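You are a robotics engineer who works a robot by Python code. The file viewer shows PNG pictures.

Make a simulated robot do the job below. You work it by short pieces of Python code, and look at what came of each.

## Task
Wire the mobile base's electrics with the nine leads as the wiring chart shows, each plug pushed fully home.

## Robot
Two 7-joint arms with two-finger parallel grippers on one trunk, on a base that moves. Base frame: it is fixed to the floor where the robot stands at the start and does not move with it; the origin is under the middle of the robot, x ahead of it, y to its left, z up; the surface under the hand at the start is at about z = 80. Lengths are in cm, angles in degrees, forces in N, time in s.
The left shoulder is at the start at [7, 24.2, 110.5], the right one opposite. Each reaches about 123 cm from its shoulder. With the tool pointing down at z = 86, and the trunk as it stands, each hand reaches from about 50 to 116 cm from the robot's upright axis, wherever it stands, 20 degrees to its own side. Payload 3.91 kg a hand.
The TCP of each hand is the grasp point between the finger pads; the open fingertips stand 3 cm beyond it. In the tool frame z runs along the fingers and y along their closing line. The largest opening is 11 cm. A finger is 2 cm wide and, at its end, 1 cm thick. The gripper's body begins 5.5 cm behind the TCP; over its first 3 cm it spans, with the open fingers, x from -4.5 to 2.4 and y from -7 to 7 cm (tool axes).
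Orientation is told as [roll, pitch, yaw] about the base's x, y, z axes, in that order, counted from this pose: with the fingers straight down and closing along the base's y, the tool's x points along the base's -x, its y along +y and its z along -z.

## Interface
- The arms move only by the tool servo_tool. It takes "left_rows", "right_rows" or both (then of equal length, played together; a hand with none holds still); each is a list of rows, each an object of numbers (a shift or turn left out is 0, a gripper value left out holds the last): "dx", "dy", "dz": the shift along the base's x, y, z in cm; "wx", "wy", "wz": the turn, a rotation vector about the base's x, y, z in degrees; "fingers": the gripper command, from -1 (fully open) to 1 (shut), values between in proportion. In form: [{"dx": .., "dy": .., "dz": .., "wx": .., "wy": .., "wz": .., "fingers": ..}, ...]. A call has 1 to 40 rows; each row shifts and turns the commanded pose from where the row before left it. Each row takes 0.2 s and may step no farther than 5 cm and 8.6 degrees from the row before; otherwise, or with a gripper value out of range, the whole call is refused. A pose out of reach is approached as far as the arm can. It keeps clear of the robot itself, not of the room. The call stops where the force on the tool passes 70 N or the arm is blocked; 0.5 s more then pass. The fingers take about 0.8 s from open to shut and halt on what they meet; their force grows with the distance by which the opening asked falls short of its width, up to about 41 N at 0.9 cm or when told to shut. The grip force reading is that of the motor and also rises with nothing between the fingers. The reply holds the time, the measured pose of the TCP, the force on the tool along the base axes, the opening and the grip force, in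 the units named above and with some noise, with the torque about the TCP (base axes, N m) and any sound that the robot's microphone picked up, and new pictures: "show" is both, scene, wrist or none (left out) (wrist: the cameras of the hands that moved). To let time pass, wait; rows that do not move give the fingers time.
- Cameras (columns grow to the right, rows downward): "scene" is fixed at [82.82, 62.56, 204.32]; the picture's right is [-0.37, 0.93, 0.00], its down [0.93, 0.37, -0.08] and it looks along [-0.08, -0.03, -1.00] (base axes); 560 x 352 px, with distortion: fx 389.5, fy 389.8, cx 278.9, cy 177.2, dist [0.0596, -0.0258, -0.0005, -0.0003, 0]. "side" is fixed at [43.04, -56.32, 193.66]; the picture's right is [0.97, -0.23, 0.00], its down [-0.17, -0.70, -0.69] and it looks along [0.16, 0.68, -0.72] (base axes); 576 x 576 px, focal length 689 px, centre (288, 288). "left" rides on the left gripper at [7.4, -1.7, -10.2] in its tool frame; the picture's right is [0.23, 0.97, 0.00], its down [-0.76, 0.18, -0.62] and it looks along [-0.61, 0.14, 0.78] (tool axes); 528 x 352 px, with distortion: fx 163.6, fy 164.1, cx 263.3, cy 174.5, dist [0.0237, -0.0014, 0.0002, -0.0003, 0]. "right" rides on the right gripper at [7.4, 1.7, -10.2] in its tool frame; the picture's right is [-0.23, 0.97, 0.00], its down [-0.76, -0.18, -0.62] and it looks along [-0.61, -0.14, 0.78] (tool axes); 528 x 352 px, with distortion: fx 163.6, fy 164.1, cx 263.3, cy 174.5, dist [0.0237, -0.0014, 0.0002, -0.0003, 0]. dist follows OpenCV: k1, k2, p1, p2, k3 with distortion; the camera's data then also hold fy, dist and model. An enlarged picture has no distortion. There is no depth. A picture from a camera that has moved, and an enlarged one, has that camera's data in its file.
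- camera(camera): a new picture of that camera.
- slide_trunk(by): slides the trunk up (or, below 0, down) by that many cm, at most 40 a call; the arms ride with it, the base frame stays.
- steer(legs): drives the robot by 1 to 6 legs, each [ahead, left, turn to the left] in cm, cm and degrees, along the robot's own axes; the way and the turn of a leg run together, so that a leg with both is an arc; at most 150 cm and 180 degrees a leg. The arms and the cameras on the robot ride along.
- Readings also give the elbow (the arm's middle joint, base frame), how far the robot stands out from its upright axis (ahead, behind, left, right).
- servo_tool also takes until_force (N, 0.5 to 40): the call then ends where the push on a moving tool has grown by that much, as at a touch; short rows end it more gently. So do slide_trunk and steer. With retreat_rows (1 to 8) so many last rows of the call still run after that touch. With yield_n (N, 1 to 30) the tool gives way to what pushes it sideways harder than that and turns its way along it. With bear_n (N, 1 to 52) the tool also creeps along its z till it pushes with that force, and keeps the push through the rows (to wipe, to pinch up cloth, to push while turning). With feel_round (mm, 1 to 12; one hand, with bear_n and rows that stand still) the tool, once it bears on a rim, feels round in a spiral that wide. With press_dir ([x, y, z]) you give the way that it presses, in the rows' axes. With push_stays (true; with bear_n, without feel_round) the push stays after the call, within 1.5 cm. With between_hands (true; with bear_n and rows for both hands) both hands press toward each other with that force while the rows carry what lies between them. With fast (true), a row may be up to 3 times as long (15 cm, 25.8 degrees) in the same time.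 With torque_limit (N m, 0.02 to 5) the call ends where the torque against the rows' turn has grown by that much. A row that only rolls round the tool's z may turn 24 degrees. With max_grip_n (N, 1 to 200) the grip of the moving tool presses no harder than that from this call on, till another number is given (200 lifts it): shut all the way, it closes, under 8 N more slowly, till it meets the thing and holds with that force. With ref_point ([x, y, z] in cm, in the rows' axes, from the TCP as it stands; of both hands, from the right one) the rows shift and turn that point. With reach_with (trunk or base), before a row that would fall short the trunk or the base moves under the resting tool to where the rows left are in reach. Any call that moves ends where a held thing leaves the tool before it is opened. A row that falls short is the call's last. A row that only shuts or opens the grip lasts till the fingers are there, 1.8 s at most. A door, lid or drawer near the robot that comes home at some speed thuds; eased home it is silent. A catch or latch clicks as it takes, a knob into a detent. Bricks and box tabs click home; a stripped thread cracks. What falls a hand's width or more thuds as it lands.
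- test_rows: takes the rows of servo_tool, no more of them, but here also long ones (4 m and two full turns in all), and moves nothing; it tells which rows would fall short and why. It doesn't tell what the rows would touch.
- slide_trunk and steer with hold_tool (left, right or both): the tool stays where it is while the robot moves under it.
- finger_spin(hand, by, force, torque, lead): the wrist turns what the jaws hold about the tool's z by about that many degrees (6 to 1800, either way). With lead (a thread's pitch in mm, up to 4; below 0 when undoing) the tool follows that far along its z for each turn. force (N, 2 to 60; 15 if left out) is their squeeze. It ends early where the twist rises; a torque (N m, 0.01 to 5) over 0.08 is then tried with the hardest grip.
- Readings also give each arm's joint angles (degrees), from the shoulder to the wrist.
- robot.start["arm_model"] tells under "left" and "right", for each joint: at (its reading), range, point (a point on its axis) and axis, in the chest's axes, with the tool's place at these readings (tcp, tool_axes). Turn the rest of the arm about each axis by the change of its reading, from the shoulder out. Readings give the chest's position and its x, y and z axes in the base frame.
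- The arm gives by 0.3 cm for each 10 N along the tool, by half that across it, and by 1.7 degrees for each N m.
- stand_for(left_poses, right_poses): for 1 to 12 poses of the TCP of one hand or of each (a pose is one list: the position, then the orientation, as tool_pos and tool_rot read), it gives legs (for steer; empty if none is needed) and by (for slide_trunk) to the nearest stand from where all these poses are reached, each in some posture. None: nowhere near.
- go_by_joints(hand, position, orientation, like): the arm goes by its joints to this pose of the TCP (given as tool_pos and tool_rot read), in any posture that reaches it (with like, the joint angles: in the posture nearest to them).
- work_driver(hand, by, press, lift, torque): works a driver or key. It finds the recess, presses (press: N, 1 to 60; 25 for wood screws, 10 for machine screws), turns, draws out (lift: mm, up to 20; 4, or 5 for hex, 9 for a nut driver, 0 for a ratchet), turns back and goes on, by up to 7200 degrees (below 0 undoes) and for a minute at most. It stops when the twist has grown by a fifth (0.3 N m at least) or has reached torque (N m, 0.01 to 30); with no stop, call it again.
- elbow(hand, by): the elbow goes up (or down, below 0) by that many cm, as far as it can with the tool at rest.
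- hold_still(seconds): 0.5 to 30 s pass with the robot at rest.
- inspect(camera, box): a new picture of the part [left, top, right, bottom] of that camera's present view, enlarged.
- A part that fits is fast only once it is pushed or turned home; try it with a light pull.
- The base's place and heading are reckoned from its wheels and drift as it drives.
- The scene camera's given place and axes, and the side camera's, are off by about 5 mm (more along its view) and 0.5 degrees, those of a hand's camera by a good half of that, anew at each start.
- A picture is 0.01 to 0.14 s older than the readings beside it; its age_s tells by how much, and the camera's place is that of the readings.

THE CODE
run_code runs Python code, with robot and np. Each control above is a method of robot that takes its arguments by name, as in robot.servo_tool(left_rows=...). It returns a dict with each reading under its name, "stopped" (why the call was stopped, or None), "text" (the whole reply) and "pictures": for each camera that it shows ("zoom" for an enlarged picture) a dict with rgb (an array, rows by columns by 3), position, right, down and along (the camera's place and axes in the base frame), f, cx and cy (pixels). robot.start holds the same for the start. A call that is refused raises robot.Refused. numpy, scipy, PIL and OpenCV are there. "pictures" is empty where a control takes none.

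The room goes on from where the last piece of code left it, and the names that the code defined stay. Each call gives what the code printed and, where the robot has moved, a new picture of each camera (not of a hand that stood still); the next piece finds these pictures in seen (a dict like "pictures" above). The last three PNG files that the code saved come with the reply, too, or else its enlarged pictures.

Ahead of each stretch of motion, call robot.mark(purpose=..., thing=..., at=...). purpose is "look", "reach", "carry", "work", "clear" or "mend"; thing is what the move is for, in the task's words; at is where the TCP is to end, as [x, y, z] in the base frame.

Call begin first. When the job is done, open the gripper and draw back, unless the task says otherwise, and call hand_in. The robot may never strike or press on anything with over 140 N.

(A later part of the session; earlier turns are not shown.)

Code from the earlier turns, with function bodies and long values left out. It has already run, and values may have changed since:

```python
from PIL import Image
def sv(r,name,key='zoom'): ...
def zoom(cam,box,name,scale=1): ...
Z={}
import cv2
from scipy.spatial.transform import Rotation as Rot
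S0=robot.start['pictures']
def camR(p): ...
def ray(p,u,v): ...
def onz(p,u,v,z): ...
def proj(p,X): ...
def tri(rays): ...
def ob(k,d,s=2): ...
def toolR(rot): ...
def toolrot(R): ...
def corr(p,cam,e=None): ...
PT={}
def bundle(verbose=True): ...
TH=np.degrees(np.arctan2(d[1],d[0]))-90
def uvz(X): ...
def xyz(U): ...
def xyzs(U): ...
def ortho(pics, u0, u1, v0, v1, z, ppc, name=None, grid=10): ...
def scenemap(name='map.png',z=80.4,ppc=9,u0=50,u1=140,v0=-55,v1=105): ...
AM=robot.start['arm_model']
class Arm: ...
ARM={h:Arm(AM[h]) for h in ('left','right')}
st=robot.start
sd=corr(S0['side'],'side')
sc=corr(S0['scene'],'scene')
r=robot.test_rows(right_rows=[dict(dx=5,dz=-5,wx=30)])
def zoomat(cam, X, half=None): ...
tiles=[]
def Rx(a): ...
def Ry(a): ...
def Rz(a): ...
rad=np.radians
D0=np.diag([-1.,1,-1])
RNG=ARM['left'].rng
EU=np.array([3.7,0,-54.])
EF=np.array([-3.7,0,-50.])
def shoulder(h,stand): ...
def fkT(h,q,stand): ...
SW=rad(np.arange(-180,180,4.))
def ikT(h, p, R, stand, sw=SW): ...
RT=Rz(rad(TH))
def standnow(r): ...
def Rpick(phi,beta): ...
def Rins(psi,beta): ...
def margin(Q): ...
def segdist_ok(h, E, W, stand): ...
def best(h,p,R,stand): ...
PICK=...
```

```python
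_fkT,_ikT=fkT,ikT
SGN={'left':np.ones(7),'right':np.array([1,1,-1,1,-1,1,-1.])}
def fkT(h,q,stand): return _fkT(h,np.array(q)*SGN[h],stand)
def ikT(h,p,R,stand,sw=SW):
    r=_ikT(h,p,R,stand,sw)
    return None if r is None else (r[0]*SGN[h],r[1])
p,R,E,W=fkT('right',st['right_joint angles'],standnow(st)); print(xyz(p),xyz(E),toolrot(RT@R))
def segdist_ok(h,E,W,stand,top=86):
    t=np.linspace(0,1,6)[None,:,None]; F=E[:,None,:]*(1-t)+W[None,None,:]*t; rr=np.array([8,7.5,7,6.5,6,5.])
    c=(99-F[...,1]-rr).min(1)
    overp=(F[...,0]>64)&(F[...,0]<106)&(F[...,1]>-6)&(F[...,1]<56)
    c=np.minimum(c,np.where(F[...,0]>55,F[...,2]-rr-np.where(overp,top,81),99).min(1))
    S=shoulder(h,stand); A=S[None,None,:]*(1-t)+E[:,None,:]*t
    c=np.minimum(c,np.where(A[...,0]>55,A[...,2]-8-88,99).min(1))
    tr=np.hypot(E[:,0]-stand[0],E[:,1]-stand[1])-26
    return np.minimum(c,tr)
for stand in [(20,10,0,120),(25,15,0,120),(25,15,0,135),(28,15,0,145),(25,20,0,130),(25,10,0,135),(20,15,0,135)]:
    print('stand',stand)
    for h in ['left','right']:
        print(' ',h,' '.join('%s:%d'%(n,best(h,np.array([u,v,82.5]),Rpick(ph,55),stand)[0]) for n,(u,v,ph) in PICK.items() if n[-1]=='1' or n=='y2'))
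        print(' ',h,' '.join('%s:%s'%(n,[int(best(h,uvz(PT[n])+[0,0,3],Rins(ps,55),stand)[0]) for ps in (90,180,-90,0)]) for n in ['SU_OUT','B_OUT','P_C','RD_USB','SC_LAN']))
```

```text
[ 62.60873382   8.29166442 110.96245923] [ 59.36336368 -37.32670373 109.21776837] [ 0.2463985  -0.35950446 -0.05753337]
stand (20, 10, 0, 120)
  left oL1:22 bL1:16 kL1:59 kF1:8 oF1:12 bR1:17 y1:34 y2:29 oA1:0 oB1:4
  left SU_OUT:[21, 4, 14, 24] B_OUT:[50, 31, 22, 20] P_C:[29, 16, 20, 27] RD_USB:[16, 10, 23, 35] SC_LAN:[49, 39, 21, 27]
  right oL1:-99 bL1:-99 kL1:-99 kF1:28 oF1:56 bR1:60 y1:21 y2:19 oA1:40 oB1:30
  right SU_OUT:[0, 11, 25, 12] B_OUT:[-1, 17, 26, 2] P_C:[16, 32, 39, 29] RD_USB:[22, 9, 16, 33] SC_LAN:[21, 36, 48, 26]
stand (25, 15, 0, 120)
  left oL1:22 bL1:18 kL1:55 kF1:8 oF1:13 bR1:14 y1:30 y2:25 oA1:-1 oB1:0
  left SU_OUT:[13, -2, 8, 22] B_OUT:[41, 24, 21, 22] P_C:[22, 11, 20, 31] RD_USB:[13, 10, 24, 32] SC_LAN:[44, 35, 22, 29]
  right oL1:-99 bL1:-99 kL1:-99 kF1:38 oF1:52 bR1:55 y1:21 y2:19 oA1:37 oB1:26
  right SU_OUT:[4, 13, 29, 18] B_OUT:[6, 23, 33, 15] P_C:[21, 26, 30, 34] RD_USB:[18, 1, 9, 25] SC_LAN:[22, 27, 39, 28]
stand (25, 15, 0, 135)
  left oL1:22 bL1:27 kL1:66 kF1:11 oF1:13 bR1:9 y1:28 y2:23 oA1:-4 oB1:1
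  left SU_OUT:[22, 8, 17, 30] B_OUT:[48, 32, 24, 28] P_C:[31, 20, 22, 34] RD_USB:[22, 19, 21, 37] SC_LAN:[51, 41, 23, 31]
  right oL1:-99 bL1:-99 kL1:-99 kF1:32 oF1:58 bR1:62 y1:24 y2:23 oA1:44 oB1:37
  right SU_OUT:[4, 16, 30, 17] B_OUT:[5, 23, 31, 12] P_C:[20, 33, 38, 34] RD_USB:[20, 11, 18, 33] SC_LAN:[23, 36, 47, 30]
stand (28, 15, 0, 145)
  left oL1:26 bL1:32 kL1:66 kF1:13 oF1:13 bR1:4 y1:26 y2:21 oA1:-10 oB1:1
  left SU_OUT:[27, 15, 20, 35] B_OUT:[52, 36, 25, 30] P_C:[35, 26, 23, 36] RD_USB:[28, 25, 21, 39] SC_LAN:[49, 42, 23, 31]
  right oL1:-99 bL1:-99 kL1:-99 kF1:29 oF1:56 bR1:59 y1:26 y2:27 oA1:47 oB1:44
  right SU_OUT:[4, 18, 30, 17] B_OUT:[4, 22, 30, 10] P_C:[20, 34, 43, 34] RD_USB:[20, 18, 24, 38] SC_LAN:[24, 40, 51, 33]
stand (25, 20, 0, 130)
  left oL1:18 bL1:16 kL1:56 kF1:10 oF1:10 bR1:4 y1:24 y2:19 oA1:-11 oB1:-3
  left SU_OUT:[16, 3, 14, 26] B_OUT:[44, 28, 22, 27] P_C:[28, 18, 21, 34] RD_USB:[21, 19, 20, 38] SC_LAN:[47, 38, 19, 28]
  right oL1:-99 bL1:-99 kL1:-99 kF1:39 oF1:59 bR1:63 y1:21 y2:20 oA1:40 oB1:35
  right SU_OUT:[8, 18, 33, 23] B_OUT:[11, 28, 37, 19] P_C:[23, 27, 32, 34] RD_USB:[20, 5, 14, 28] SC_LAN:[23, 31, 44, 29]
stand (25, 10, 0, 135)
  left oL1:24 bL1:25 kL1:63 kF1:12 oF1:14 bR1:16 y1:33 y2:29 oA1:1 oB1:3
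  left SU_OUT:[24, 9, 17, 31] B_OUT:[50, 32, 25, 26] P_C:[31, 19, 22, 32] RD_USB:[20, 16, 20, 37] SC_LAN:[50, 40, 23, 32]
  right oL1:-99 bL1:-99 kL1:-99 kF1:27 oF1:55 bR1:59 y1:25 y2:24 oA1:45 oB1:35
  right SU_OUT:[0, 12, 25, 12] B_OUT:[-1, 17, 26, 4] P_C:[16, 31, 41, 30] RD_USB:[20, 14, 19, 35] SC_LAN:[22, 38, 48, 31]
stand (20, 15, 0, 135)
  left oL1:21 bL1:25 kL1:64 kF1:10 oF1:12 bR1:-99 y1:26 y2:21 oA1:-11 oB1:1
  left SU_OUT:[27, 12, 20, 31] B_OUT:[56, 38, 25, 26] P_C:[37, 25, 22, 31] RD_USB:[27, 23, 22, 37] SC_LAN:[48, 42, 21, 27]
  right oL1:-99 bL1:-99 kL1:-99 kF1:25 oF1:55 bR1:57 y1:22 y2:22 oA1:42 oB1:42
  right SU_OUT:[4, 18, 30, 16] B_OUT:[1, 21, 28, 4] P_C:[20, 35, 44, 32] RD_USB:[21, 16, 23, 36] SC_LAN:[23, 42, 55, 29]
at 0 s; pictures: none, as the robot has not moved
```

```python
STD=(25,15,0,138)
def table(h,p,R,stand=STD):
    r=ikT(h,p,R,stand)
    if r is None: return 'out'
    Q,E=r; m=margin(Q); c=segdist_ok(h,E,p-19*R[:,2],stand); s=''
    for br in (0,1):
        mm=np.where(c[:,None]>2,m,-99)[:,[br,br+2]]; i=np.unravel_index(mm.argmax(),mm.shape); ok=np.degrees(SW[(mm>4).any(1)])
        s+=' | m%3d sw%4d [%s] %s'%(mm[i],np.degrees(SW[i[0]]),('%d..%d n%d'%(ok.min(),ok.max(),len(ok)) if len(ok) else ''),Q[i[0],br+2*i[1]].round().astype(int))
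    return s
for h,ps in [('left',['y1','oL1','bL1','kL1']),('right',['y2','kF1','oF1','bR1','oA1','oB1'])]:
    print(h)
    for n in ps:
        u,v,ph=PICK[n]; print(' ',n,table(h,np.array([u,v,82.5]),Rpick(ph,55)))
    for n in (['SU_OUT','B_OUT','LD_USB','C_LAN1'] if h=='left' else ['P_STOP','LD_DC','RD_USB','C_LAN2']):
        for psi in (90,180,-90,0): print(' ',n,psi,table(h,uvz(PT[n])+[0,0,3],Rins(psi,55)))
for h in ARM:
    q=np.array(st[h+'_joint angles']); p,R,E,W=fkT(h,q,standnow(st))
    Q,E=ikT(h,p,R,standnow(st)); d=np.abs(Q-q).max(2); i=np.unravel_index(d.argmin(),d.shape); print(h,np.degrees(SW[i[0]]),i[1])
```

```text
left
  y1  | m 27 sw  68 [52..119 n18] [ 52   5 -91  78 109 -85  80] | m 27 sw  68 [52..132 n21] [  52    5  -91   78  -71   85 -100]
  oL1  | m 22 sw-104 [-132..136 n18] [  74   -1  122   86 -118  -93  -47] | m 22 sw-104 [-132..136 n18] [ 74  -1 122  86  62  93 133]
  bL1  | m 28 sw 119 [-132..136 n26] [  69   65 -112   80  130  -87   38] | m 28 sw 119 [-132..136 n26] [  69   65 -112   80  -50   87 -142]
  kL1  | m 51 sw  68 [-132..112 n41] [ 17  51 -24  74 111 -64  94] | m 67 sw 104 [-132..136 n47] [  47   64  -79   74  -31   47 -103]
  SU_OUT 90  | m 24 sw  48 [-128..88 n19] [-12  37   0 119  71 -90 -69] | m 24 sw  48 [-128..88 n19] [ -12   37    0  119 -109   90  111]
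  SU_OUT 180  | m 11 sw  12 [12..119 n22] [-20   5  10 133  11 -78  -3] | m -2 sw  52 [] [ -20   41  -10  133 -166   70 -145]
  SU_OUT -90  | m  7 sw  92 [88..96 n3] [  56   56  -96  124   44 -107  164] | m 18 sw 112 [88..124 n10] [  82   50 -128  124 -125   93   -4]
  SU_OUT 0  | m 32 sw 108 [72..124 n14] [  77   59 -115  111   98  -80 -130] | m 32 sw 108 [72..124 n14] [  77   59 -115  111  -82   80   50]
  B_OUT 90  | m 50 sw  80 [-132..128 n31] [ 45  53 -64  93  96 -62 -65] | m 50 sw  80 [-132..128 n31] [ 45  53 -64  93 -84  62 115]
  B_OUT 180  | m 34 sw  16 [-4..128 n34] [  7  13  -6 110   9 -81  10] | m 13 sw 100 [48..128 n21] [  70   55 -104  110 -151   54  -99]
  B_OUT -90  | m 17 sw 100 [-20..132 n16] [  75   39 -106   95   58  -97  154] | m 25 sw 112 [-20..132 n16] [  85   36 -121   95 -114   89  -22]
  B_OUT 0  | m 27 sw 112 [76..136 n16] [  82   37 -117   78  113  -86 -145] | m 29 sw 112 [76..136 n16] [  82   37 -117   78  -67   86   35]
  LD_USB 90  | m 20 sw  24 [8..124 n30] [ -4  20 -16 124  51 -94 -56] | m 20 sw  24 [8..108 n26] [  -4   20  -16  124 -129   94  124]
  LD_USB 180  | m 12 sw   0 [0..119 n31] [-16   7 -21 131 -13 -81  21] | m  0 sw 124 [] [  90   24 -145  131 -163   75  -44]
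  LD_USB -90  | m  8 sw 124 [108..128 n6] [  92   14 -138  117   78  -81 -164] | m 20 sw 108 [88..128 n11] [  82   23 -126  117 -109   94   12]
  LD_USB 0  | m 34 sw  96 [59..128 n18] [  70   39 -107  110   99  -79 -112] | m 34 sw  96 [59..128 n18] [  70   39 -107  110  -81   79   68]
  C_LAN1 90  | m 38 sw  52 [4..132 n25] [ 35  26 -62 105  60 -67 -29] | m 31 sw  32 [4..132 n16] [  22   17  -44  105 -129   81  141]
  C_LAN1 180  | m 33 sw  92 [8..132 n27] [  71   19 -112  111   27  -81  108] | m 18 sw 112 [76..132 n15] [  85   11 -128  111 -145   72  -57]
  C_LAN1 -90  | m -1 sw  76 [] [  61    9  -95   90   58 -116  174] | m 23 sw 112 [88..140 n14] [  84    1 -123   90  -95   92    2]
  C_LAN1 0  | m 36 sw 100 [52..136 n22] [  77   14 -111   85  113  -78 -116] | m 36 sw 100 [52..136 n22] [  77   14 -111   85  -67   78   64]
right
  y2  | m 24 sw-112 [-128..-88 n11] [  74   45 -120  100  110  -91   41] | m 24 sw-112 [-128..-88 n11] [  74   45 -120  100  -70   91 -139]
  kF1  | m 30 sw -80 [-108..20 n33] [ 61   8 -87  45 129 -67  80] | m 30 sw -84 [-136..20 n40] [  63    8  -91   45  -47   66 -101]
  oF1  | m 55 sw -72 [-136..-52 n17] [ 47  33 -70  78 109 -44 110] | m 57 sw -88 [-136..-52 n22] [ 58  35 -89  78 -53  35 -78]
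  bR1  | m 41 sw -96 [-136..-48 n21] [ 63  38 -96  74 119 -12 130] | m 60 sw -88 [-136..-48 n23] [ 57  38 -86  74 -75  16 -42]
  oA1  | m 38 sw-100 [-132..132 n26] [ 49  61 -85  93 125 -74  65] | m 45 sw-108 [-132..132 n26] [  61   61 -101   93  -48   69 -119]
  oB1  | m 40 sw-100 [-128..128 n32] [ 42  65 -81 104 123 -17 106] | m 40 sw-108 [-128..124 n34] [  56   65 -100  104  -35   13  -91]
  P_STOP 90  | m -1 sw -72 [] [  61  -10  -94   69   58 -116  172] | m  9 sw -96 [-116..-84 n9] [  74  -13 -112   69 -101  103   -3]
  P_STOP 180  | m 25 sw -72 [-132..-12 n25] [ 59   3 -97  95  23 -89  98] | m 20 sw -96 [-132..-68 n17] [  75   -2 -115   95 -143   80  -67]
  P_STOP -90  | m 36 sw -72 [-136..-48 n23] [ 58  13 -90  94  64 -50 -10] | m 13 sw -48 [-136..-48 n10] [  41   10  -70   94 -126   66  159]
  P_STOP 0  | m 21 sw -72 [-140..-44 n25] [  61   -2  -89   68   95  -93 -110] | m 21 sw -72 [-140..-44 n25] [ 61  -2 -89  68 -85  93  70]
  LD_DC 90  | m  7 sw-112 [-132..-88 n12] [  84   -8 -126   95   90  -90 -165] | m 17 sw-104 [-132..-84 n13] [  80   -5 -121   95  -95   96   15]
  LD_DC 180  | m 26 sw -96 [-136..-12 n27] [  75    5 -121  115   31  -88  125] | m 18 sw-108 [-136..-12 n17] [  83    0 -128  115 -144   82  -46]
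  LD_DC -90  | m 29 sw -96 [-132..-8 n28] [  74   21 -116  114   50  -35   19] | m 23 sw -24 [-124..-8 n17] [  14   14  -50  114 -140   82  149]
  LD_DC 0  | m 34 sw -84 [-136..-52 n22] [  66   12 -101   95  100  -80 -100] | m 34 sw -84 [-136..-52 n22] [  66   12 -101   95  -80   80   80]
  RD_USB 90  | m  9 sw-124 [-132..-100 n9] [  92    8 -137  114   82  -80 -163] | m 21 sw-108 [-132..-88 n12] [  82   17 -126  114 -106   94   14]
  RD_USB 180  | m 14 sw-108 [-119..0 n31] [  80   27 -132  130   19  -81  126] | m  4 sw-119 [-119..-116 n2] [  88   20 -141  130 -159   77  -44]
  RD_USB -90  | m 20 sw-108 [-124..-4 n31] [  79   45 -124  123   58  -26   -1] | m 20 sw -64 [-124..-4 n25] [  25   46  -60  123 -119   61  150]
  RD_USB 0  | m 35 sw -96 [-132..-56 n20] [  72   34 -109  108  100  -77 -109] | m 35 sw -96 [-132..-56 n20] [  72   34 -109  108  -80   77   71]
  C_LAN2 90  | m  3 sw -84 [] [  62   31  -96  105   54 -112  168] | m 22 sw-112 [-132..-88 n12] [  85   24 -125  105 -108   91   -1]
  C_LAN2 180  | m 22 sw-104 [-124..-4 n31] [  77   41 -120  121   21  -69  106] | m  6 sw-124 [-124..-100 n7] [  93   30 -140  121 -158   62  -56]
  C_LAN2 -90  | m 33 sw-104 [-128..0 n33] [  75   50 -112  111   91  -32  -39] | m 33 sw -76 [-128..0 n33] [  40   50  -68  111 -102   56  138]
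  C_LAN2 0  | m 34 sw-104 [-132..-64 n18] [  78   34 -112   95  108  -80 -124] | m 34 sw-104 [-132..-64 n18] [  78   34 -112   95  -72   80   56]
left 96.00000000000001 2
right -72.0 1
at 0 s; pictures: none, as the robot has not moved
```

```python
from scipy.interpolate import CubicSpline, PchipInterpolator
from scipy.spatial.transform import Slerp
# odometry -> true table frame, per hand
FR={h:[RT.T.copy(),np.zeros(3)] for h in ARM}
def o2t(h,X): return FR[h][0]@np.array(X,float)+FR[h][1]
def t2o(h,U): return FR[h][0].T@(np.array(U,float)-FR[h][1])
LAST=[st]
def upd(r):
    if 'left_tool_pos' in r: LAST[0]=r
    return r
def pose(h,r=None):
    r=r or LAST[0]; return o2t(h,r[h+'_tool_pos']),FR[h][0]@toolR(r[h+'_tool_rot'])
def standT(h='left',r=None):
    r=r or LAST[0]; x,y,hd=r['robot x, y, heading']; U=o2t(h,[x,y,r['chest position'][2]]); f=FR[h][0]@Rz(rad(hd))[:,0]
    return np.array([U[0],U[1],np.degrees(np.arctan2(f[1],f[0])),U[2]])
def ang(Ra,Rb): return np.degrees(np.linalg.norm(Rot.from_matrix(Rb@Ra.T).as_rotvec()))
def dense(wps,smooth=0.06,N=400):
    P=np.array([w[0] for w in wps],float); Rs=[w[1] for w in wps]
    seg=np.array([max(np.linalg.norm(P[i+1]-P[i])/4.5,ang(Rs[i],Rs[i+1])/8,1e-3) for i in range(len(P)-1)])
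    t=np.r_[0,np.cumsum(seg)]; tt=np.linspace(0,t[-1],N)
    p=PchipInterpolator(t,P)(tt) if len(P)>2 else P[0]+(P[1]-P[0])*(tt/t[-1])[:,None]
    q=Rot.from_matrix(Rs).as_quat()
    for i in range(1,len(q)):
        if q[i]@q[i-1]<0: q[i]=-q[i]
    if len(P)>2: R=Rot.from_quat(PchipInterpolator(t,q)(tt))
    else: R=Slerp(t,Rot.from_quat(q))(tt)
    return p,R
def sample(wps,vmax=4.2,wmax=7.5,n=None):
    p,R=dense(wps); ds=np.maximum(np.linalg.norm(np.diff(p,axis=0),axis=1)/vmax,np.degrees((R[1:]*R[:-1].inv()).magnitude())/wmax)+1e-9
    s=np.r_[0,np.cumsum(ds)]; L=s[-1]
    def prof(n):
        k=np.arange(n); w=np.minimum(1,np.minimum((k+1)/2.5,(n-k)/3.5)); return w
    if n is None:
        n=2
        while prof(n).sum()<L: n+=1
    w=prof(n); ss=np.r_[0,np.cumsum(w)]/w.sum()*L
    pp=np.stack([np.interp(ss,s,p[:,i]) for i in range(3)],1); RR=Slerp(s,R)(np.clip(ss,0,L)).as_matrix()
    return pp,RR
def torows(h,pp,RR,fing=None):
    A=FR[h][0].T; rows=[]
    for i in range(1,len(pp)):
        d=A@(pp[i]-pp[i-1]); w=A@np.degrees(Rot.from_matrix(RR[i]@RR[i-1].T).as_rotvec())
        rows.append(dict(dx=float(d[0]),dy=float(d[1]),dz=float(d[2]),wx=float(w[0]),wy=float(w[1]),wz=float(w[2])))
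    if fing is not None:
        for k,val in (fing.items() if isinstance(fing,dict) else [(0,fing)]): rows[k]['fingers']=float(val)
    return rows
def fcmd(w): return 1-2*w/11.
def simulate(h,pp,RR,stand=None,q0=None,show=4):
    stand=standT(h) if stand is None else stand; q=np.array(LAST[0][h+'_joint angles']) if q0 is None else q0; out=[]
    for i,(p,R) in enumerate(zip(pp,RR)):
        r=ikT(h,p,R,stand,rad(np.arange(-180,180,2.)))
        if r is None: print(i,'OUT');continue
        Q,E=r; m=np.minimum(Q-RNG[:,0],RNG[:,1]-Q); cost=((Q-q)**2).sum(-1)+3*(np.maximum(0,22-m)**2).sum(-1)
        j=np.unravel_index(cost.argmin(),cost.shape); jump=np.abs(Q[j]-q).max(); q=Q[j]; out.append((i,q,E[j[0]],margin(q),jump))
    for k,(i,q_,E,m,jump) in enumerate(out):
        if k%show==0 or k==len(out)-1 or (jump>35 and k): print(' ',h,i,q_.round().astype(int),'elb',E.round().astype(int),'m%d'%m,'JUMP %d'%jump if jump>35 else '')
    return q
def plan(left=None,right=None,lf=None,rf=None,vmax=4.2,wmax=7.5,sim=True,test=True):
    W={h:[pose(h)]+[(np.array(a,float),b) for a,b in w] for h,w in (('left',left),('right',right)) if w}
    n=max(len(sample(w,vmax,wmax)[0])-1 for w in W.values()); kw={}
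    for h,w in W.items():
        pp,RR=sample(w,vmax,wmax,n); kw[h+'_rows']=torows(h,pp,RR,lf if h=='left' else rf)
        if sim: simulate(h,pp,RR)
    print('rows',n)
    if test and n<=40: print('test:',robot.test_rows(**kw)['text'])
    return kw
def status(r,hs=('left','right')):
    upd(r)
    if r.get('stopped'): print('STOPPED',r['stopped'])
    for h in hs:
        p,R=pose(h,r); print(h,'p',p.round(2),'F',(FR[h][0]@np.array(r[h+'_force'])).round(1),'w',r[h+'_gripper_width'],'gf',r[h+'_gripper_force'],'q',np.round(r[h+'_joint angles']).astype(int),'elb',o2t(h,r[h+'_elbow']).round())
    for k in r:
        if k not in st and k not in('pictures',): print('  ',k,':',r[k])
def go(kw,**opt):
    n=len(next(iter(kw.values())))
    for a in range(0,n,40):
        r=robot.servo_tool(**{k:v[a:a+40] for k,v in kw.items()},**opt); upd(r)
        if r['stopped']: break
    status(r,[k[:-5] for k in kw]); return r
def mark(purpose,thing,h,U): robot.mark(purpose=purpose,thing=thing,at=[round(float(x),1) for x in t2o(h,U)])
print('button',uvz(tri([ray(corr(Z['s1'],'scene'),350,156.5),ray(corr(Z['p1'],'side'),173.5,203),ray(corr(Z['l0'],'left'),256,127)])[0]))
# first reach, in the robot's own frame (as it will be at the new stand)
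def rel(p,R,stand):
    s=standT(); B=Rz(rad(s[2]-stand[2])); return B@(np.array(p)-[stand[0],stand[1],0])+[s[0],s[1],0],B@R
pl,Rl=rel([74,-8,106],Rpick(-169,50),STD); pr,Rr=rel([76,-38,106],Rpick(-170,50),STD)
s=standT(); s[3]=138
for h,(p,R) in (('left',(pl,Rl)),('right',(pr,Rr))):
    p0,R0=pose(h); pp,RR=sample([(p0+[0,0,27.5],R0),(p,R)]); simulate(h,pp,RR,s)
```

```text
button [74.35675377 42.4571812  85.93463078]
  left 0 [ 25 110 -18 102 110 -95   6] elb [ 23  72 155] m20 
  left 4 [ 13 113 -10 114 115 -91  20] elb [ 25  70 159] m24 
  left 8 [ -9 120   7 124 123 -82  35] elb [ 33  64 165] m19 
  left 12 [-33 129  27 128 130 -74  50] elb [ 45  55 166] m15 
  left 16 [-55 140  46 126 135 -68  65] elb [ 57  44 161] m6 
  left 20 [-68 156  54 118 142 -62  71] elb [ 64  28 155] m-9 
  left 24 [-79 171  59 104 149 -62  73] elb [ 66  13 147] m-24 
  left 27 [-84 177  62  97 150 -63  74] elb [ 65   7 142] m-29 
  right 0 [ 96  20 -76 107 -80 104 -92] elb [ 46 -54 144] m11 
  right 4 [ 102   34  -90  115  -69   95 -101] elb [ 37 -63 148] m20 
  right 8 [ 103   49 -101  120  -64   95 -114] elb [ 27 -72 146] m20 
  right 12 [ 107   60 -117  119  -64   98 -131] elb [ 17 -76 145] m17 
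  right 16 [ 109   67 -130  112  -68  104 -148] elb [ 10 -78 143] m10 
  right 19 [ 102   71 -127  108  -73  110 -155] elb [  7 -79 140] m5
at 0 s; pictures: none, as the robot has not moved
```

```python
def posture(h,p,R,stand,br):
    Q,E=ikT(h,np.array(p,float),R,stand,rad(np.arange(-180,180,2.))); m=margin(Q); c=segdist_ok(h,E,np.array(p)-19*R[:,2],stand)
    mm=np.where(c[:,None]>2,m,-99)[:,[br,br+2]]; i=np.unravel_index(mm.argmax(),mm.shape); return Q[i[0],br+2*i[1]],E[i[0]],mm[i]
for p,R in [([74,-8,102],Rpick(-169,50)),([74,-8,98],Rpick(-169,50)),([73,-9,83],Rpick(-169,50))]:
    print('L',[np.round(x) for x in posture('left',p,R,STD,0)])
for p,R in [([76,-38,102],Rpick(-170,50)),([76,-34,98],Rpick(-170,50)),([76,-34,100],Rpick(-180,40)),([74,-13,83],Rpick(-170,50))]:
    print('R',[np.round(x) for x in posture('right',p,R,STD,1)])
```

```text
L [array([ 69.,   9., -91.,  95., 118., -82.,  92.]), array([ 82.,  44., 118.]), np.float64(32.0)]
L [array([ 65.,   9., -91.,  93., 115., -83.,  91.]), array([ 80.,  44., 115.]), np.float64(32.0)]
L [array([ 53.,   6., -91.,  81., 104., -84.,  83.]), array([ 75.,  41., 105.]), np.float64(29.0)]
R [array([ 104.,   67., -135.,  106.,  -72.,  103., -156.]), array([ 55., -58., 141.]), np.float64(12.0)]
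R [array([  97.,   64., -131.,  106.,  -73.,  100., -153.]), array([ 58., -57., 139.]), np.float64(15.0)]
R [array([  96.,   71., -124.,  110.,  -74.,   95., -145.]), array([ 52., -59., 138.]), np.float64(20.0)]
R [array([  74.,   46., -118.,  102.,  -73.,   88., -137.]), array([ 69., -46., 125.]), np.float64(27.0)]
at 0 s; pictures: none, as the robot has not moved
```

```python
robot.mark(purpose='reach',thing='yellow lead',at=[round(float(x),1) for x in xyz([74,-8,100])])
r=robot.slide_trunk(by=27.5); status(r); print(standT())
def gj(h,p,R,like):
    r=robot.go_by_joints(hand=h,position=[float(x) for x in t2o(h,p)],orientation=[float(x) for x in toolrot(FR[h][0].T@R)],like=[float(x) for x in like]); status(r,[h]); return r
for h,p,R,br in [('right',[76,-34,100],Rpick(-180,40),1),('left',[74,-8,100],Rpick(-169,50),0)]:
    q,E,m=posture(h,p,R,STD,br); pp,RR=rel(p,R,STD); print(h,pp.round(1),q.round())
    r=gj(h,pp,RR,q)
    if r['stopped']: break
print(r['text'])
```

```text
left p [ 70.53  57.73 141.29] F [-0.   0.2  0. ] w 10.99 gf 0.0 q [ 30 108 -19 103 108 -97   7] elb [ 22.  73. 153.]
right p [ 63.7   -8.57 137.83] F [0.4 1.1 0.8] w 11.0 gf 0.1 q [ 87  18 -64 108 -85 114 -89] elb [ 48. -52. 137.]
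[  0.42894305   0.20422501 -15.37241834 137.77      ]
right [ 36.6 -60.6 100. ] [  96.   71. -124.  110.  -74.   95. -145.]
right p [ 36.64 -60.61 100.13] F [-0.3 -0.4 -1.3] w 11.0 gf 0.0 q [  92   73 -119  111  -75   96 -144] elb [  5. -79. 137.]
left [ 41.6 -35.  100. ] [ 68.   9. -92.  94. 118. -82.  91.]
left p [ 41.69 -34.99 100.05] F [ 0.8 -0.2  0. ] w 10.99 gf 0.0 q [ 66  10 -91  96 116 -83  93] elb [ 62.  14. 116.]
clock: 16.7
left_tool_pos: [49.43, -22.77, 100.05]
left_tool_rot: [0.4, 50.1, 11.3]
left_force: [0.8, 0.0, 0.0]
left_ft_torque: [0.01, -0.01, -0.01]
left_gripper_width: 10.99
left_gripper_force: 0.0
left_joint angles: [66.2, 10.1, -90.7, 96.0, 115.9, -82.7, 93.1]
left_elbow: [56.45, 30.23, 116.28]
right_tool_pos: [51.25, -48.98, 99.96]
right_tool_rot: [-0.1, 39.9, 0.0]
right_force: [0.0, 0.2, 0.2]
right_ft_torque: [-0.01, -0.03, 0.01]
right_gripper_width: 11.0
right_gripper_force: 0.0
right_joint angles: [92.1, 73.0, -118.8, 111.7, -75.5, 96.4, -143.3]
right_elbow: [26.11, -75.15, 137.18]
trunk travel left (down, up): [-82.5, 11.5]
robot x, y, heading: [0.36, 0.31, -0.1]
stands out: [70.4, 27.0, 36.0, 84.6]
chest position: [1.17, -0.53, 138.08]
chest axes: [[1.0, 0.0, -0.0087], [0.0, 1.0, 0.0045], [0.0087, -0.0045, 1.0]]
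at 17 s; pictures: scene, right, left, side
```

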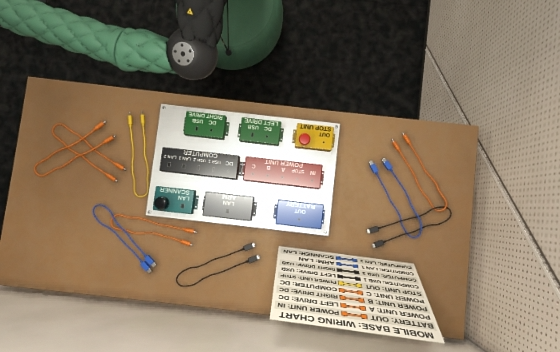

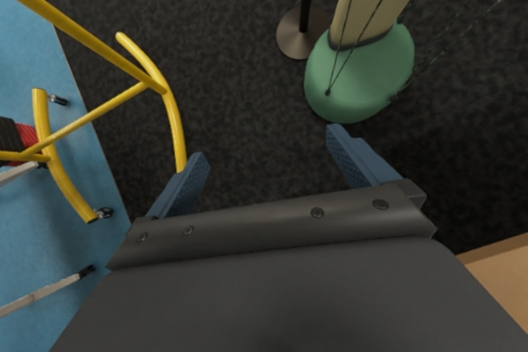

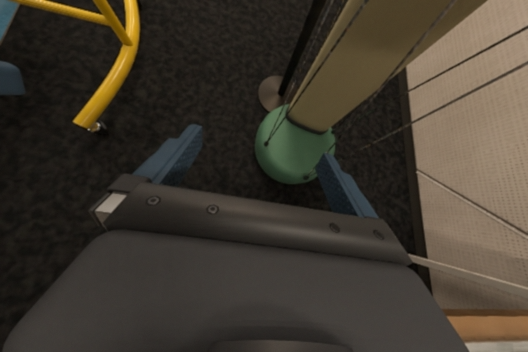

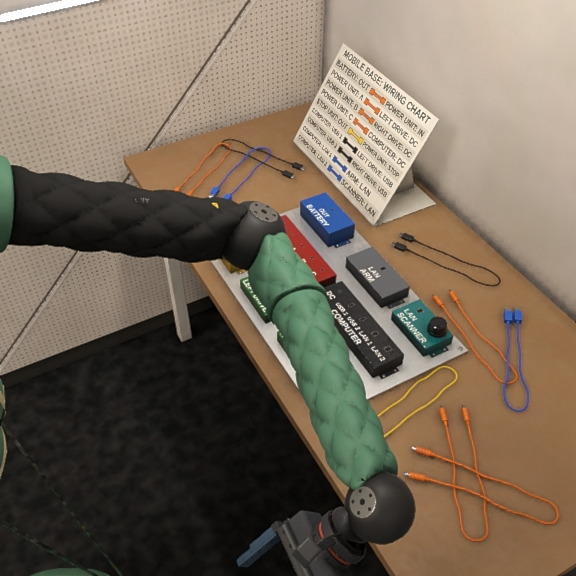

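```python
s=standT(); th=-s[2]; D=np.array([25-s[0],15-s[1],0]); d=Rz(-rad(s[2]+th/2))@D/np.sinc(rad(th/2)/np.pi); print(d,th)
robot.mark(purpose='reach',thing='yellow lead',at=[round(float(x),1) for x in xyz([74,-8,100])])
r=robot.steer(legs=[[float(d[0]),float(d[1]),float(th)]]); status(r); print(standT())
```

```text
[22.43863702 18.00311162  0.        ] 15.372418343803481
left p [ 74.54  -8.26 100.08] F [ 0.2 -0.1  0.3] w 10.99 gf 0.0 q [ 66  10 -91  96 116 -83  93] elb [ 82.  45. 116.]
right p [ 76.33 -34.54  99.95] F [-0.2 -0.  -0.1] w 11.0 gf 0.1 q [  92   73 -119  112  -76   96 -143] elb [ 51. -60. 137.]
[ 24.97431605  14.81474056  -0.17241834 138.08      ]
at 20 s; pictures: scene, right, left, side
```

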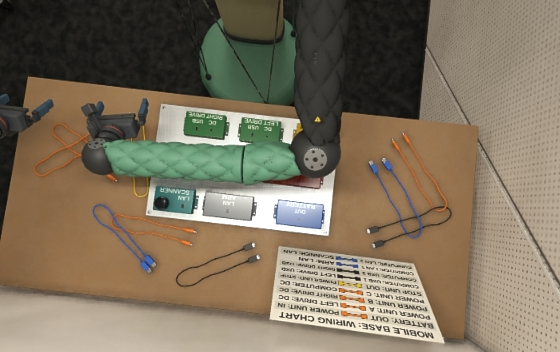

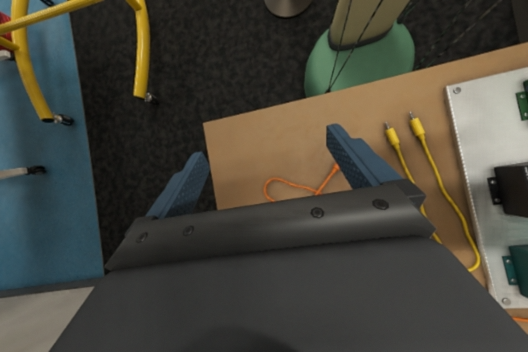

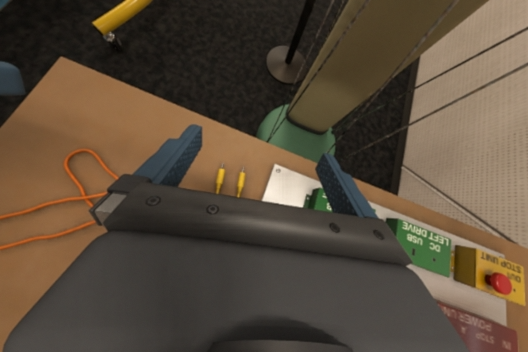

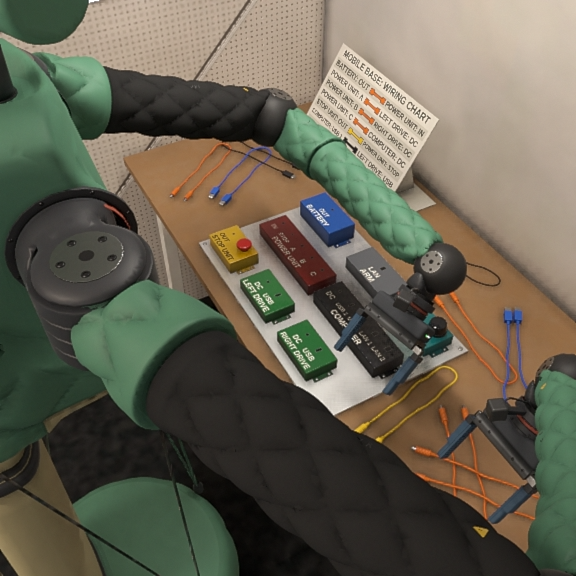

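```python
SK={n:uvz(X) for n,X in PT.items()}
def toT(p,cam):
    # picture with its camera data in the true table frame
    q=corr(p,cam)
    A,b=(FR[cam] if cam in FR else (RT.T,np.zeros(3)))
    q['position']=A@q['position']+b
    for k in('right','down','along'): q[k]=A@q[k]
    return q
def warp(q,c,e1,e2,h1,h2,ppc):
    # plane patch centred at c; rows along -e1, columns along -e2
    H,W=int(round(2*h1*ppc)),int(round(2*h2*ppc))
    a=h1-(np.arange(H)+.5)/ppc; b=h2-(np.arange(W)+.5)/ppc
    X=(np.array(c)+a[:,None,None]*np.array(e1)+b[None,:,None]*np.array(e2)).reshape(-1,3)
    m=proj(q,X).reshape(H,W,2).astype(np.float32)-0.5; hh,ww=q['rgb'].shape[:2]
    ok=(m[...,0]>0)&(m[...,0]<ww-1)&(m[...,1]>0)&(m[...,1]<hh-1)&(((X-q['position'])@q['along']).reshape(H,W)>0)
    im=cv2.remap(q['rgb'],m[...,0],m[...,1],cv2.INTER_CUBIC); im[~ok]=0
    return im,ok
EUv,EVv,EZv=np.eye(3)
def feat(im,ppc):
    g=im.astype(np.float32).min(2) if False else cv2.cvtColor(im,cv2.COLOR_RGB2GRAY).astype(np.float32)
    return cv2.GaussianBlur(g,(0,0),0.04*ppc)-cv2.GaussianBlur(g,(0,0),0.3*ppc)
PPC=30
REF=[toT(Z[k],'scene') for k in ['s1','s2','s3','s4']]
LM={}
def addlm(n,c,h1,h2):
    for q in REF:
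        im,ok=warp(q,c,EUv,EVv,h1,h2,PPC)
        if ok.all(): LM[n]=(np.array(c),h1,h2,feat(im,PPC),im); return
    print('no ref',n)
for n,U in SK.items():
    if n.startswith('scr'): addlm(n,U,.7,.7)
    elif '_' in n:
        addlm(n+'.t',U+[-2.35,0,0],.8,1.5)
print({n:SK[n].round(2) for n in ['C_DC','P_A']})
def match(q,n,rng=1.0):
    c,h1,h2,T,_=LM[n]; im,ok=warp(q,c,EUv,EVv,h1+rng,h2+rng,PPC)
    k=int(rng*PPC*.6)
    if not ok[k:-k,k:-k].all(): return None
    S=cv2.matchTemplate(feat(im,PPC),T,cv2.TM_CCOEFF_NORMED); i,j=np.unravel_index(S.argmax(),S.shape)
    if not(0<i<S.shape[0]-1 and 0<j<S.shape[1]-1): return None
    di=.5*(S[i-1,j]-S[i+1,j])/(S[i-1,j]-2*S[i,j]+S[i+1,j]); dj=.5*(S[i,j-1]-S[i,j+1])/(S[i,j-1]-2*S[i,j]+S[i,j+1])
    d=np.array([-(i+di-(S.shape[0]-1)/2)/PPC,-(j+dj-(S.shape[1]-1)/2)/PPC,0]); return d,S[i,j]
def zoomT(cam,U,k=6,full=None):
    full=full or robot.camera(camera=cam)['pictures'][cam]; h,w=full['rgb'].shape[:2]
    u,v=proj(toT(full,cam),U)[0]; hw,hh=w/k/2,h/k/2
    u=np.clip(u,hw,w-hw); v=np.clip(v,hh,h-hh)
    return robot.inspect(camera=cam,box=[int(round(u-hw)),int(round(v-hh)),int(round(u+hw)),int(round(v+hh))])['pictures']['zoom']
HOBS=[] # (hand, picture (odometry frame, no rgb), landmark, u, v, view id)
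VID=[0]
def survey(h,rng=1.0,thr=.72,k=4,maxd=45,verbose=True):
    full=robot.camera(camera=h)['pictures'][h]; qf=toT(full,h); VID[0]+=1; out=[]; pics=[]
    for n,(c,*_) in LM.items():
        d=c-qf['position']; dist=np.linalg.norm(d)
        if d@qf['along']<0.4*dist or dist>maxd or -d[2]/dist<0.28: continue
        u,v=proj(qf,c)[0]
        if not(8<u<520 and 8<v<270): continue
        p=None
        for pp in pics:
            if warp(toT(pp,h),c,EUv,EVv,LM[n][1]+rng,LM[n][2]+rng,3)[1].all(): p=pp;break
        if p is None: p=zoomT(h,c,k,full); pics.append(p)
        q=toT(p,h); m=match(q,n,rng)
        if m and m[1]>thr:
            uv=proj(q,c+m[0])[0]; out.append((h,{a:b for a,b in p.items() if a!='rgb'},n,uv[0],uv[1],VID[0]))
            if verbose: print('  ',n,m[0][:2].round(2),round(float(m[1]),2),'d%.0f'%dist)
    return out
for h in ARM:
    print(h); o=survey(h,1.6,.6,maxd=70); HOBS+=o
Image.fromarray(np.hstack([cv2.resize(v[4],(90,48)) for v in LM.values()])).save('a.png')
```

```text
{'C_DC': array([86.69, 20.14, 84.26]), 'P_A': array([86.7 , 36.93, 84.29])}
left
   LD_DC.t [ 0.1  -0.33] 0.99 d50
   LD_USB.t [ 0.09 -0.3 ] 0.97 d46
   scrNR [ 0.01 -0.18] 0.78 d34
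right
   scrNR [ 0.04 -0.37] 0.6 d44
at 20 s; pictures: a.png
```

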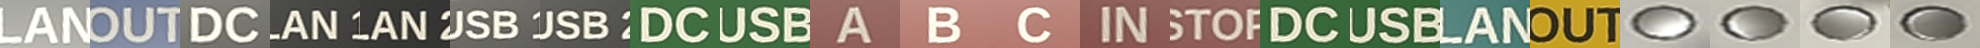

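```python
for h in ARM: FR[h][1]=np.array([-0.05,0.28,0.])
TZ=80.0
KIND=dict(o=dict(w=1.1,t=1.1,L=2.8,pw=.55,pt=.55,pl=1.0,rnd=True),y=dict(w=1.1,t=1.1,L=2.8,pw=.35,pt=.35,pl=1.2,rnd=True),
          b=dict(w=1.6,t=1.2,L=2.7,pw=1.17,pt=.8,pl=1.2,rnd=False),k=dict(w=1.7,t=.85,L=2.7,pw=1.2,pt=.45,pl=.9,rnd=False))
def dirv(phi): return np.array([np.cos(rad(phi)),np.sin(rad(phi)),0.])
def grasp(u,v,phi,beta,clear=0.08,gap=0.6,z0=None):
    R=Rpick(phi,beta); c=np.array([u,v,(TZ if z0 is None else z0)+clear])-dirv(phi)*(gap+2*np.cos(rad(beta)))
    return c+R[:,0]-3*R[:,2],R
def plugframe(u,v,phi,kind,z0=None):
    d=dirv(phi); n=EZv; return np.array([u,v,(TZ if z0 is None else z0)+KIND[kind]['t']/2]),np.stack([n,np.cross(d,n),d],1)  # x up, z along the pin
def plugedges(S,R,kind):
    K=KIND[kind]; L=[]
    for (w,t,a,b) in [(K['w'],K['t'],-K['L'],0),(K['pw'],K['pt'],0,K['pl'])]:
        if K['rnd']: th=np.linspace(0,2*np.pi,25); ring=np.stack([t/2*np.cos(th),w/2*np.sin(th)],1); idx=[6,18]
        else: ring=np.array([[1,1],[1,-1],[-1,-1],[-1,1],[1,1]])*[t/2,w/2]; idx=range(4)
        for zz in(a,b): L.append(np.c_[ring,np.full(len(ring),zz)])
        for i in idx: L.append(np.array([[*ring[i],a],[*ring[i],b]]))
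    return [S+l@R.T for l in L]
def overlay(q,lines,scale=2,col=(0,255,0),im=None):
    if im is None: im=cv2.resize(q['rgb'],None,fx=scale,fy=scale,interpolation=cv2.INTER_CUBIC)
    for l in lines: cv2.polylines(im,[np.round((proj(q,l)*scale-.5)*16).astype(np.int32)],False,col,1,cv2.LINE_AA,4)
    return im
y1=(71.42,-9.92,-169.1)
p,R=grasp(*y1,50); mark('reach','yellow lead, first plug','left',p)
kw=plan(left=[(p+[0,0,3.5],R)],lf=fcmd(2.9))
r=go(kw)
q=toT(zoomT('left',plugframe(*y1,'y')[0],4),'left'); Image.fromarray(overlay(q,plugedges(*plugframe(*y1,'y'),'y'))).save('a.png')
o=survey('left',.8)
```

```text
left 0 [ 66   9 -90  93 116 -84  92] elb [ 81  44 116] m31 
  left 4 [ 61   7 -94  84 112 -82  84] elb [ 79  42 112] m29 
  left 6 [ 60   6 -96  82 112 -81  82] elb [ 78  41 110] m28 
rows 6
test: every row is in reach
left p [75.11 -9.26 86.18] F [-0.1  0.9  0.5] w 2.89 gf 0.0 q [ 59   7 -95  85 110 -80  84] elb [ 79.  42. 110.]
   left joints allow a turn about the tool's z of : [250.0, -110.0]
   RD_DC.t [-0.02  0.16] 0.98 d28
   RD_USB.t [-0.04  0.2 ] 0.98 d25
at 22 s; pictures: scene, left, side, a.png
```

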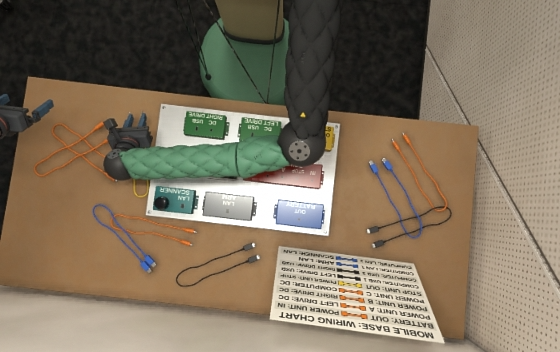

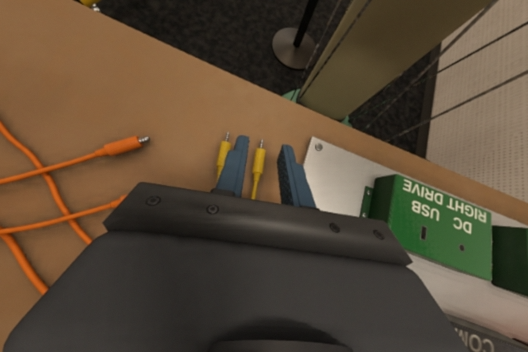

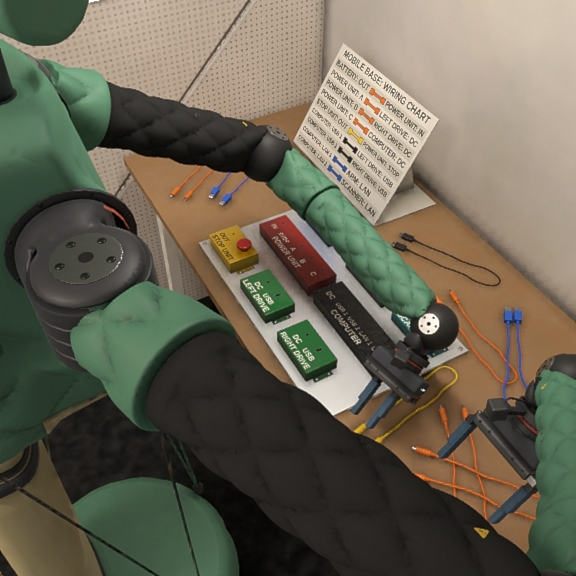

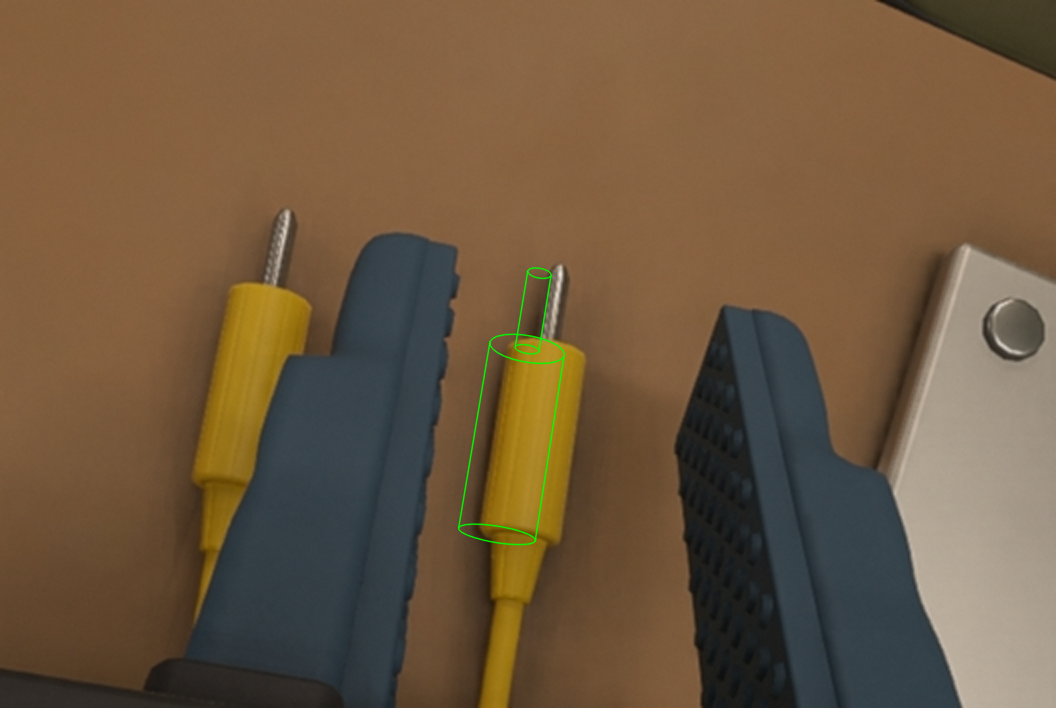

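```python
def toolcam(p,h,r):
    # camera data in the tool frame (nominal), from a picture and the readings beside it
    R=toolR(r[h+'_tool_rot']); return R.T@(p['position']-np.array(r[h+'_tool_pos'])),camR(p)@R
for h in ARM:
    acc=[]
    for i in range(6):
        r=robot.camera(camera=h); 
        if i==0: print(list(r.keys()))
        p=r['pictures'][h]; acc.append(np.r_[p['position'],p['along']])
    print(np.std(acc,0).round(3))
    print(toolcam(S0[h],h,st)); print(toolcam(p,h,LAST[0]))
def fingerlines(h,w=None,r=None):
    p,R=pose(h,r); w=(r or LAST[0])[h+'_gripper_width'] if w is None else w
    return [p+np.array([[1,s*w/2,-3],[1,s*w/2,3],[-1,s*w/2,3],[-1,s*w/2,-3]])@R.T for s in(1,-1)]
p,R=pose('left'); Z['fl']=zoomT('left',p+2.3*R[:,2],6); q=toT(Z['fl'],'left'); Image.fromarray(overlay(q,fingerlines('left'))).save('a.png')
p,R=pose('right'); Z['fr1']=zoomT('right',p+2.3*R[:,2]+5.5*R[:,1],6); Z['fr2']=zoomT('right',p+2.3*R[:,2]-5.5*R[:,1],6)
Image.fromarray(np.hstack([overlay(toT(Z[k],'right'),fingerlines('right'))[:,250:800] for k in('fr2','fr1')])).save('b.png')
```

```text
['stopped', 'text', 'taken', 'pictures']
[0. 0. 0. 0. 0. 0.]
(array([  7.3511485 ,  -1.78524312, -10.33408548]), array([[ 2.27599529e-01,  9.73798804e-01, -8.02362617e-04],
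       [-7.60523976e-01,  1.77281078e-01, -6.24638680e-01],
       [-6.08111883e-01,  1.42704372e-01,  7.80891958e-01]]))
(array([  7.50385325,  -1.61041697, -10.13900111]), array([[ 2.27006300e-01,  9.73886224e-01,  4.27267062e-04],
       [-7.62605843e-01,  1.77988792e-01, -6.21817222e-01],
       [-6.05694298e-01,  1.40857267e-01,  7.83139271e-01]]))
['stopped', 'text', 'taken', 'pictures']
[0. 0. 0. 0. 0. 0.]
(array([  7.29779126,   1.70221723, -10.19026492]), array([[-2.25101926e-01,  9.74300099e-01, -7.93350204e-04],
       [-7.61512023e-01, -1.76388870e-01, -6.23723132e-01],
       [-6.07864796e-01, -1.39735915e-01,  7.81685342e-01]]))
(array([  7.31057884,   1.65510666, -10.311511  ]), array([[-2.27369975e-01,  9.73816910e-01,  2.00234789e-04],
       [-7.60760893e-01, -1.77475468e-01, -6.24232987e-01],
       [-6.07866370e-01, -1.42134361e-01,  7.81297664e-01]]))
at 22 s; pictures: a.png, b.png
```

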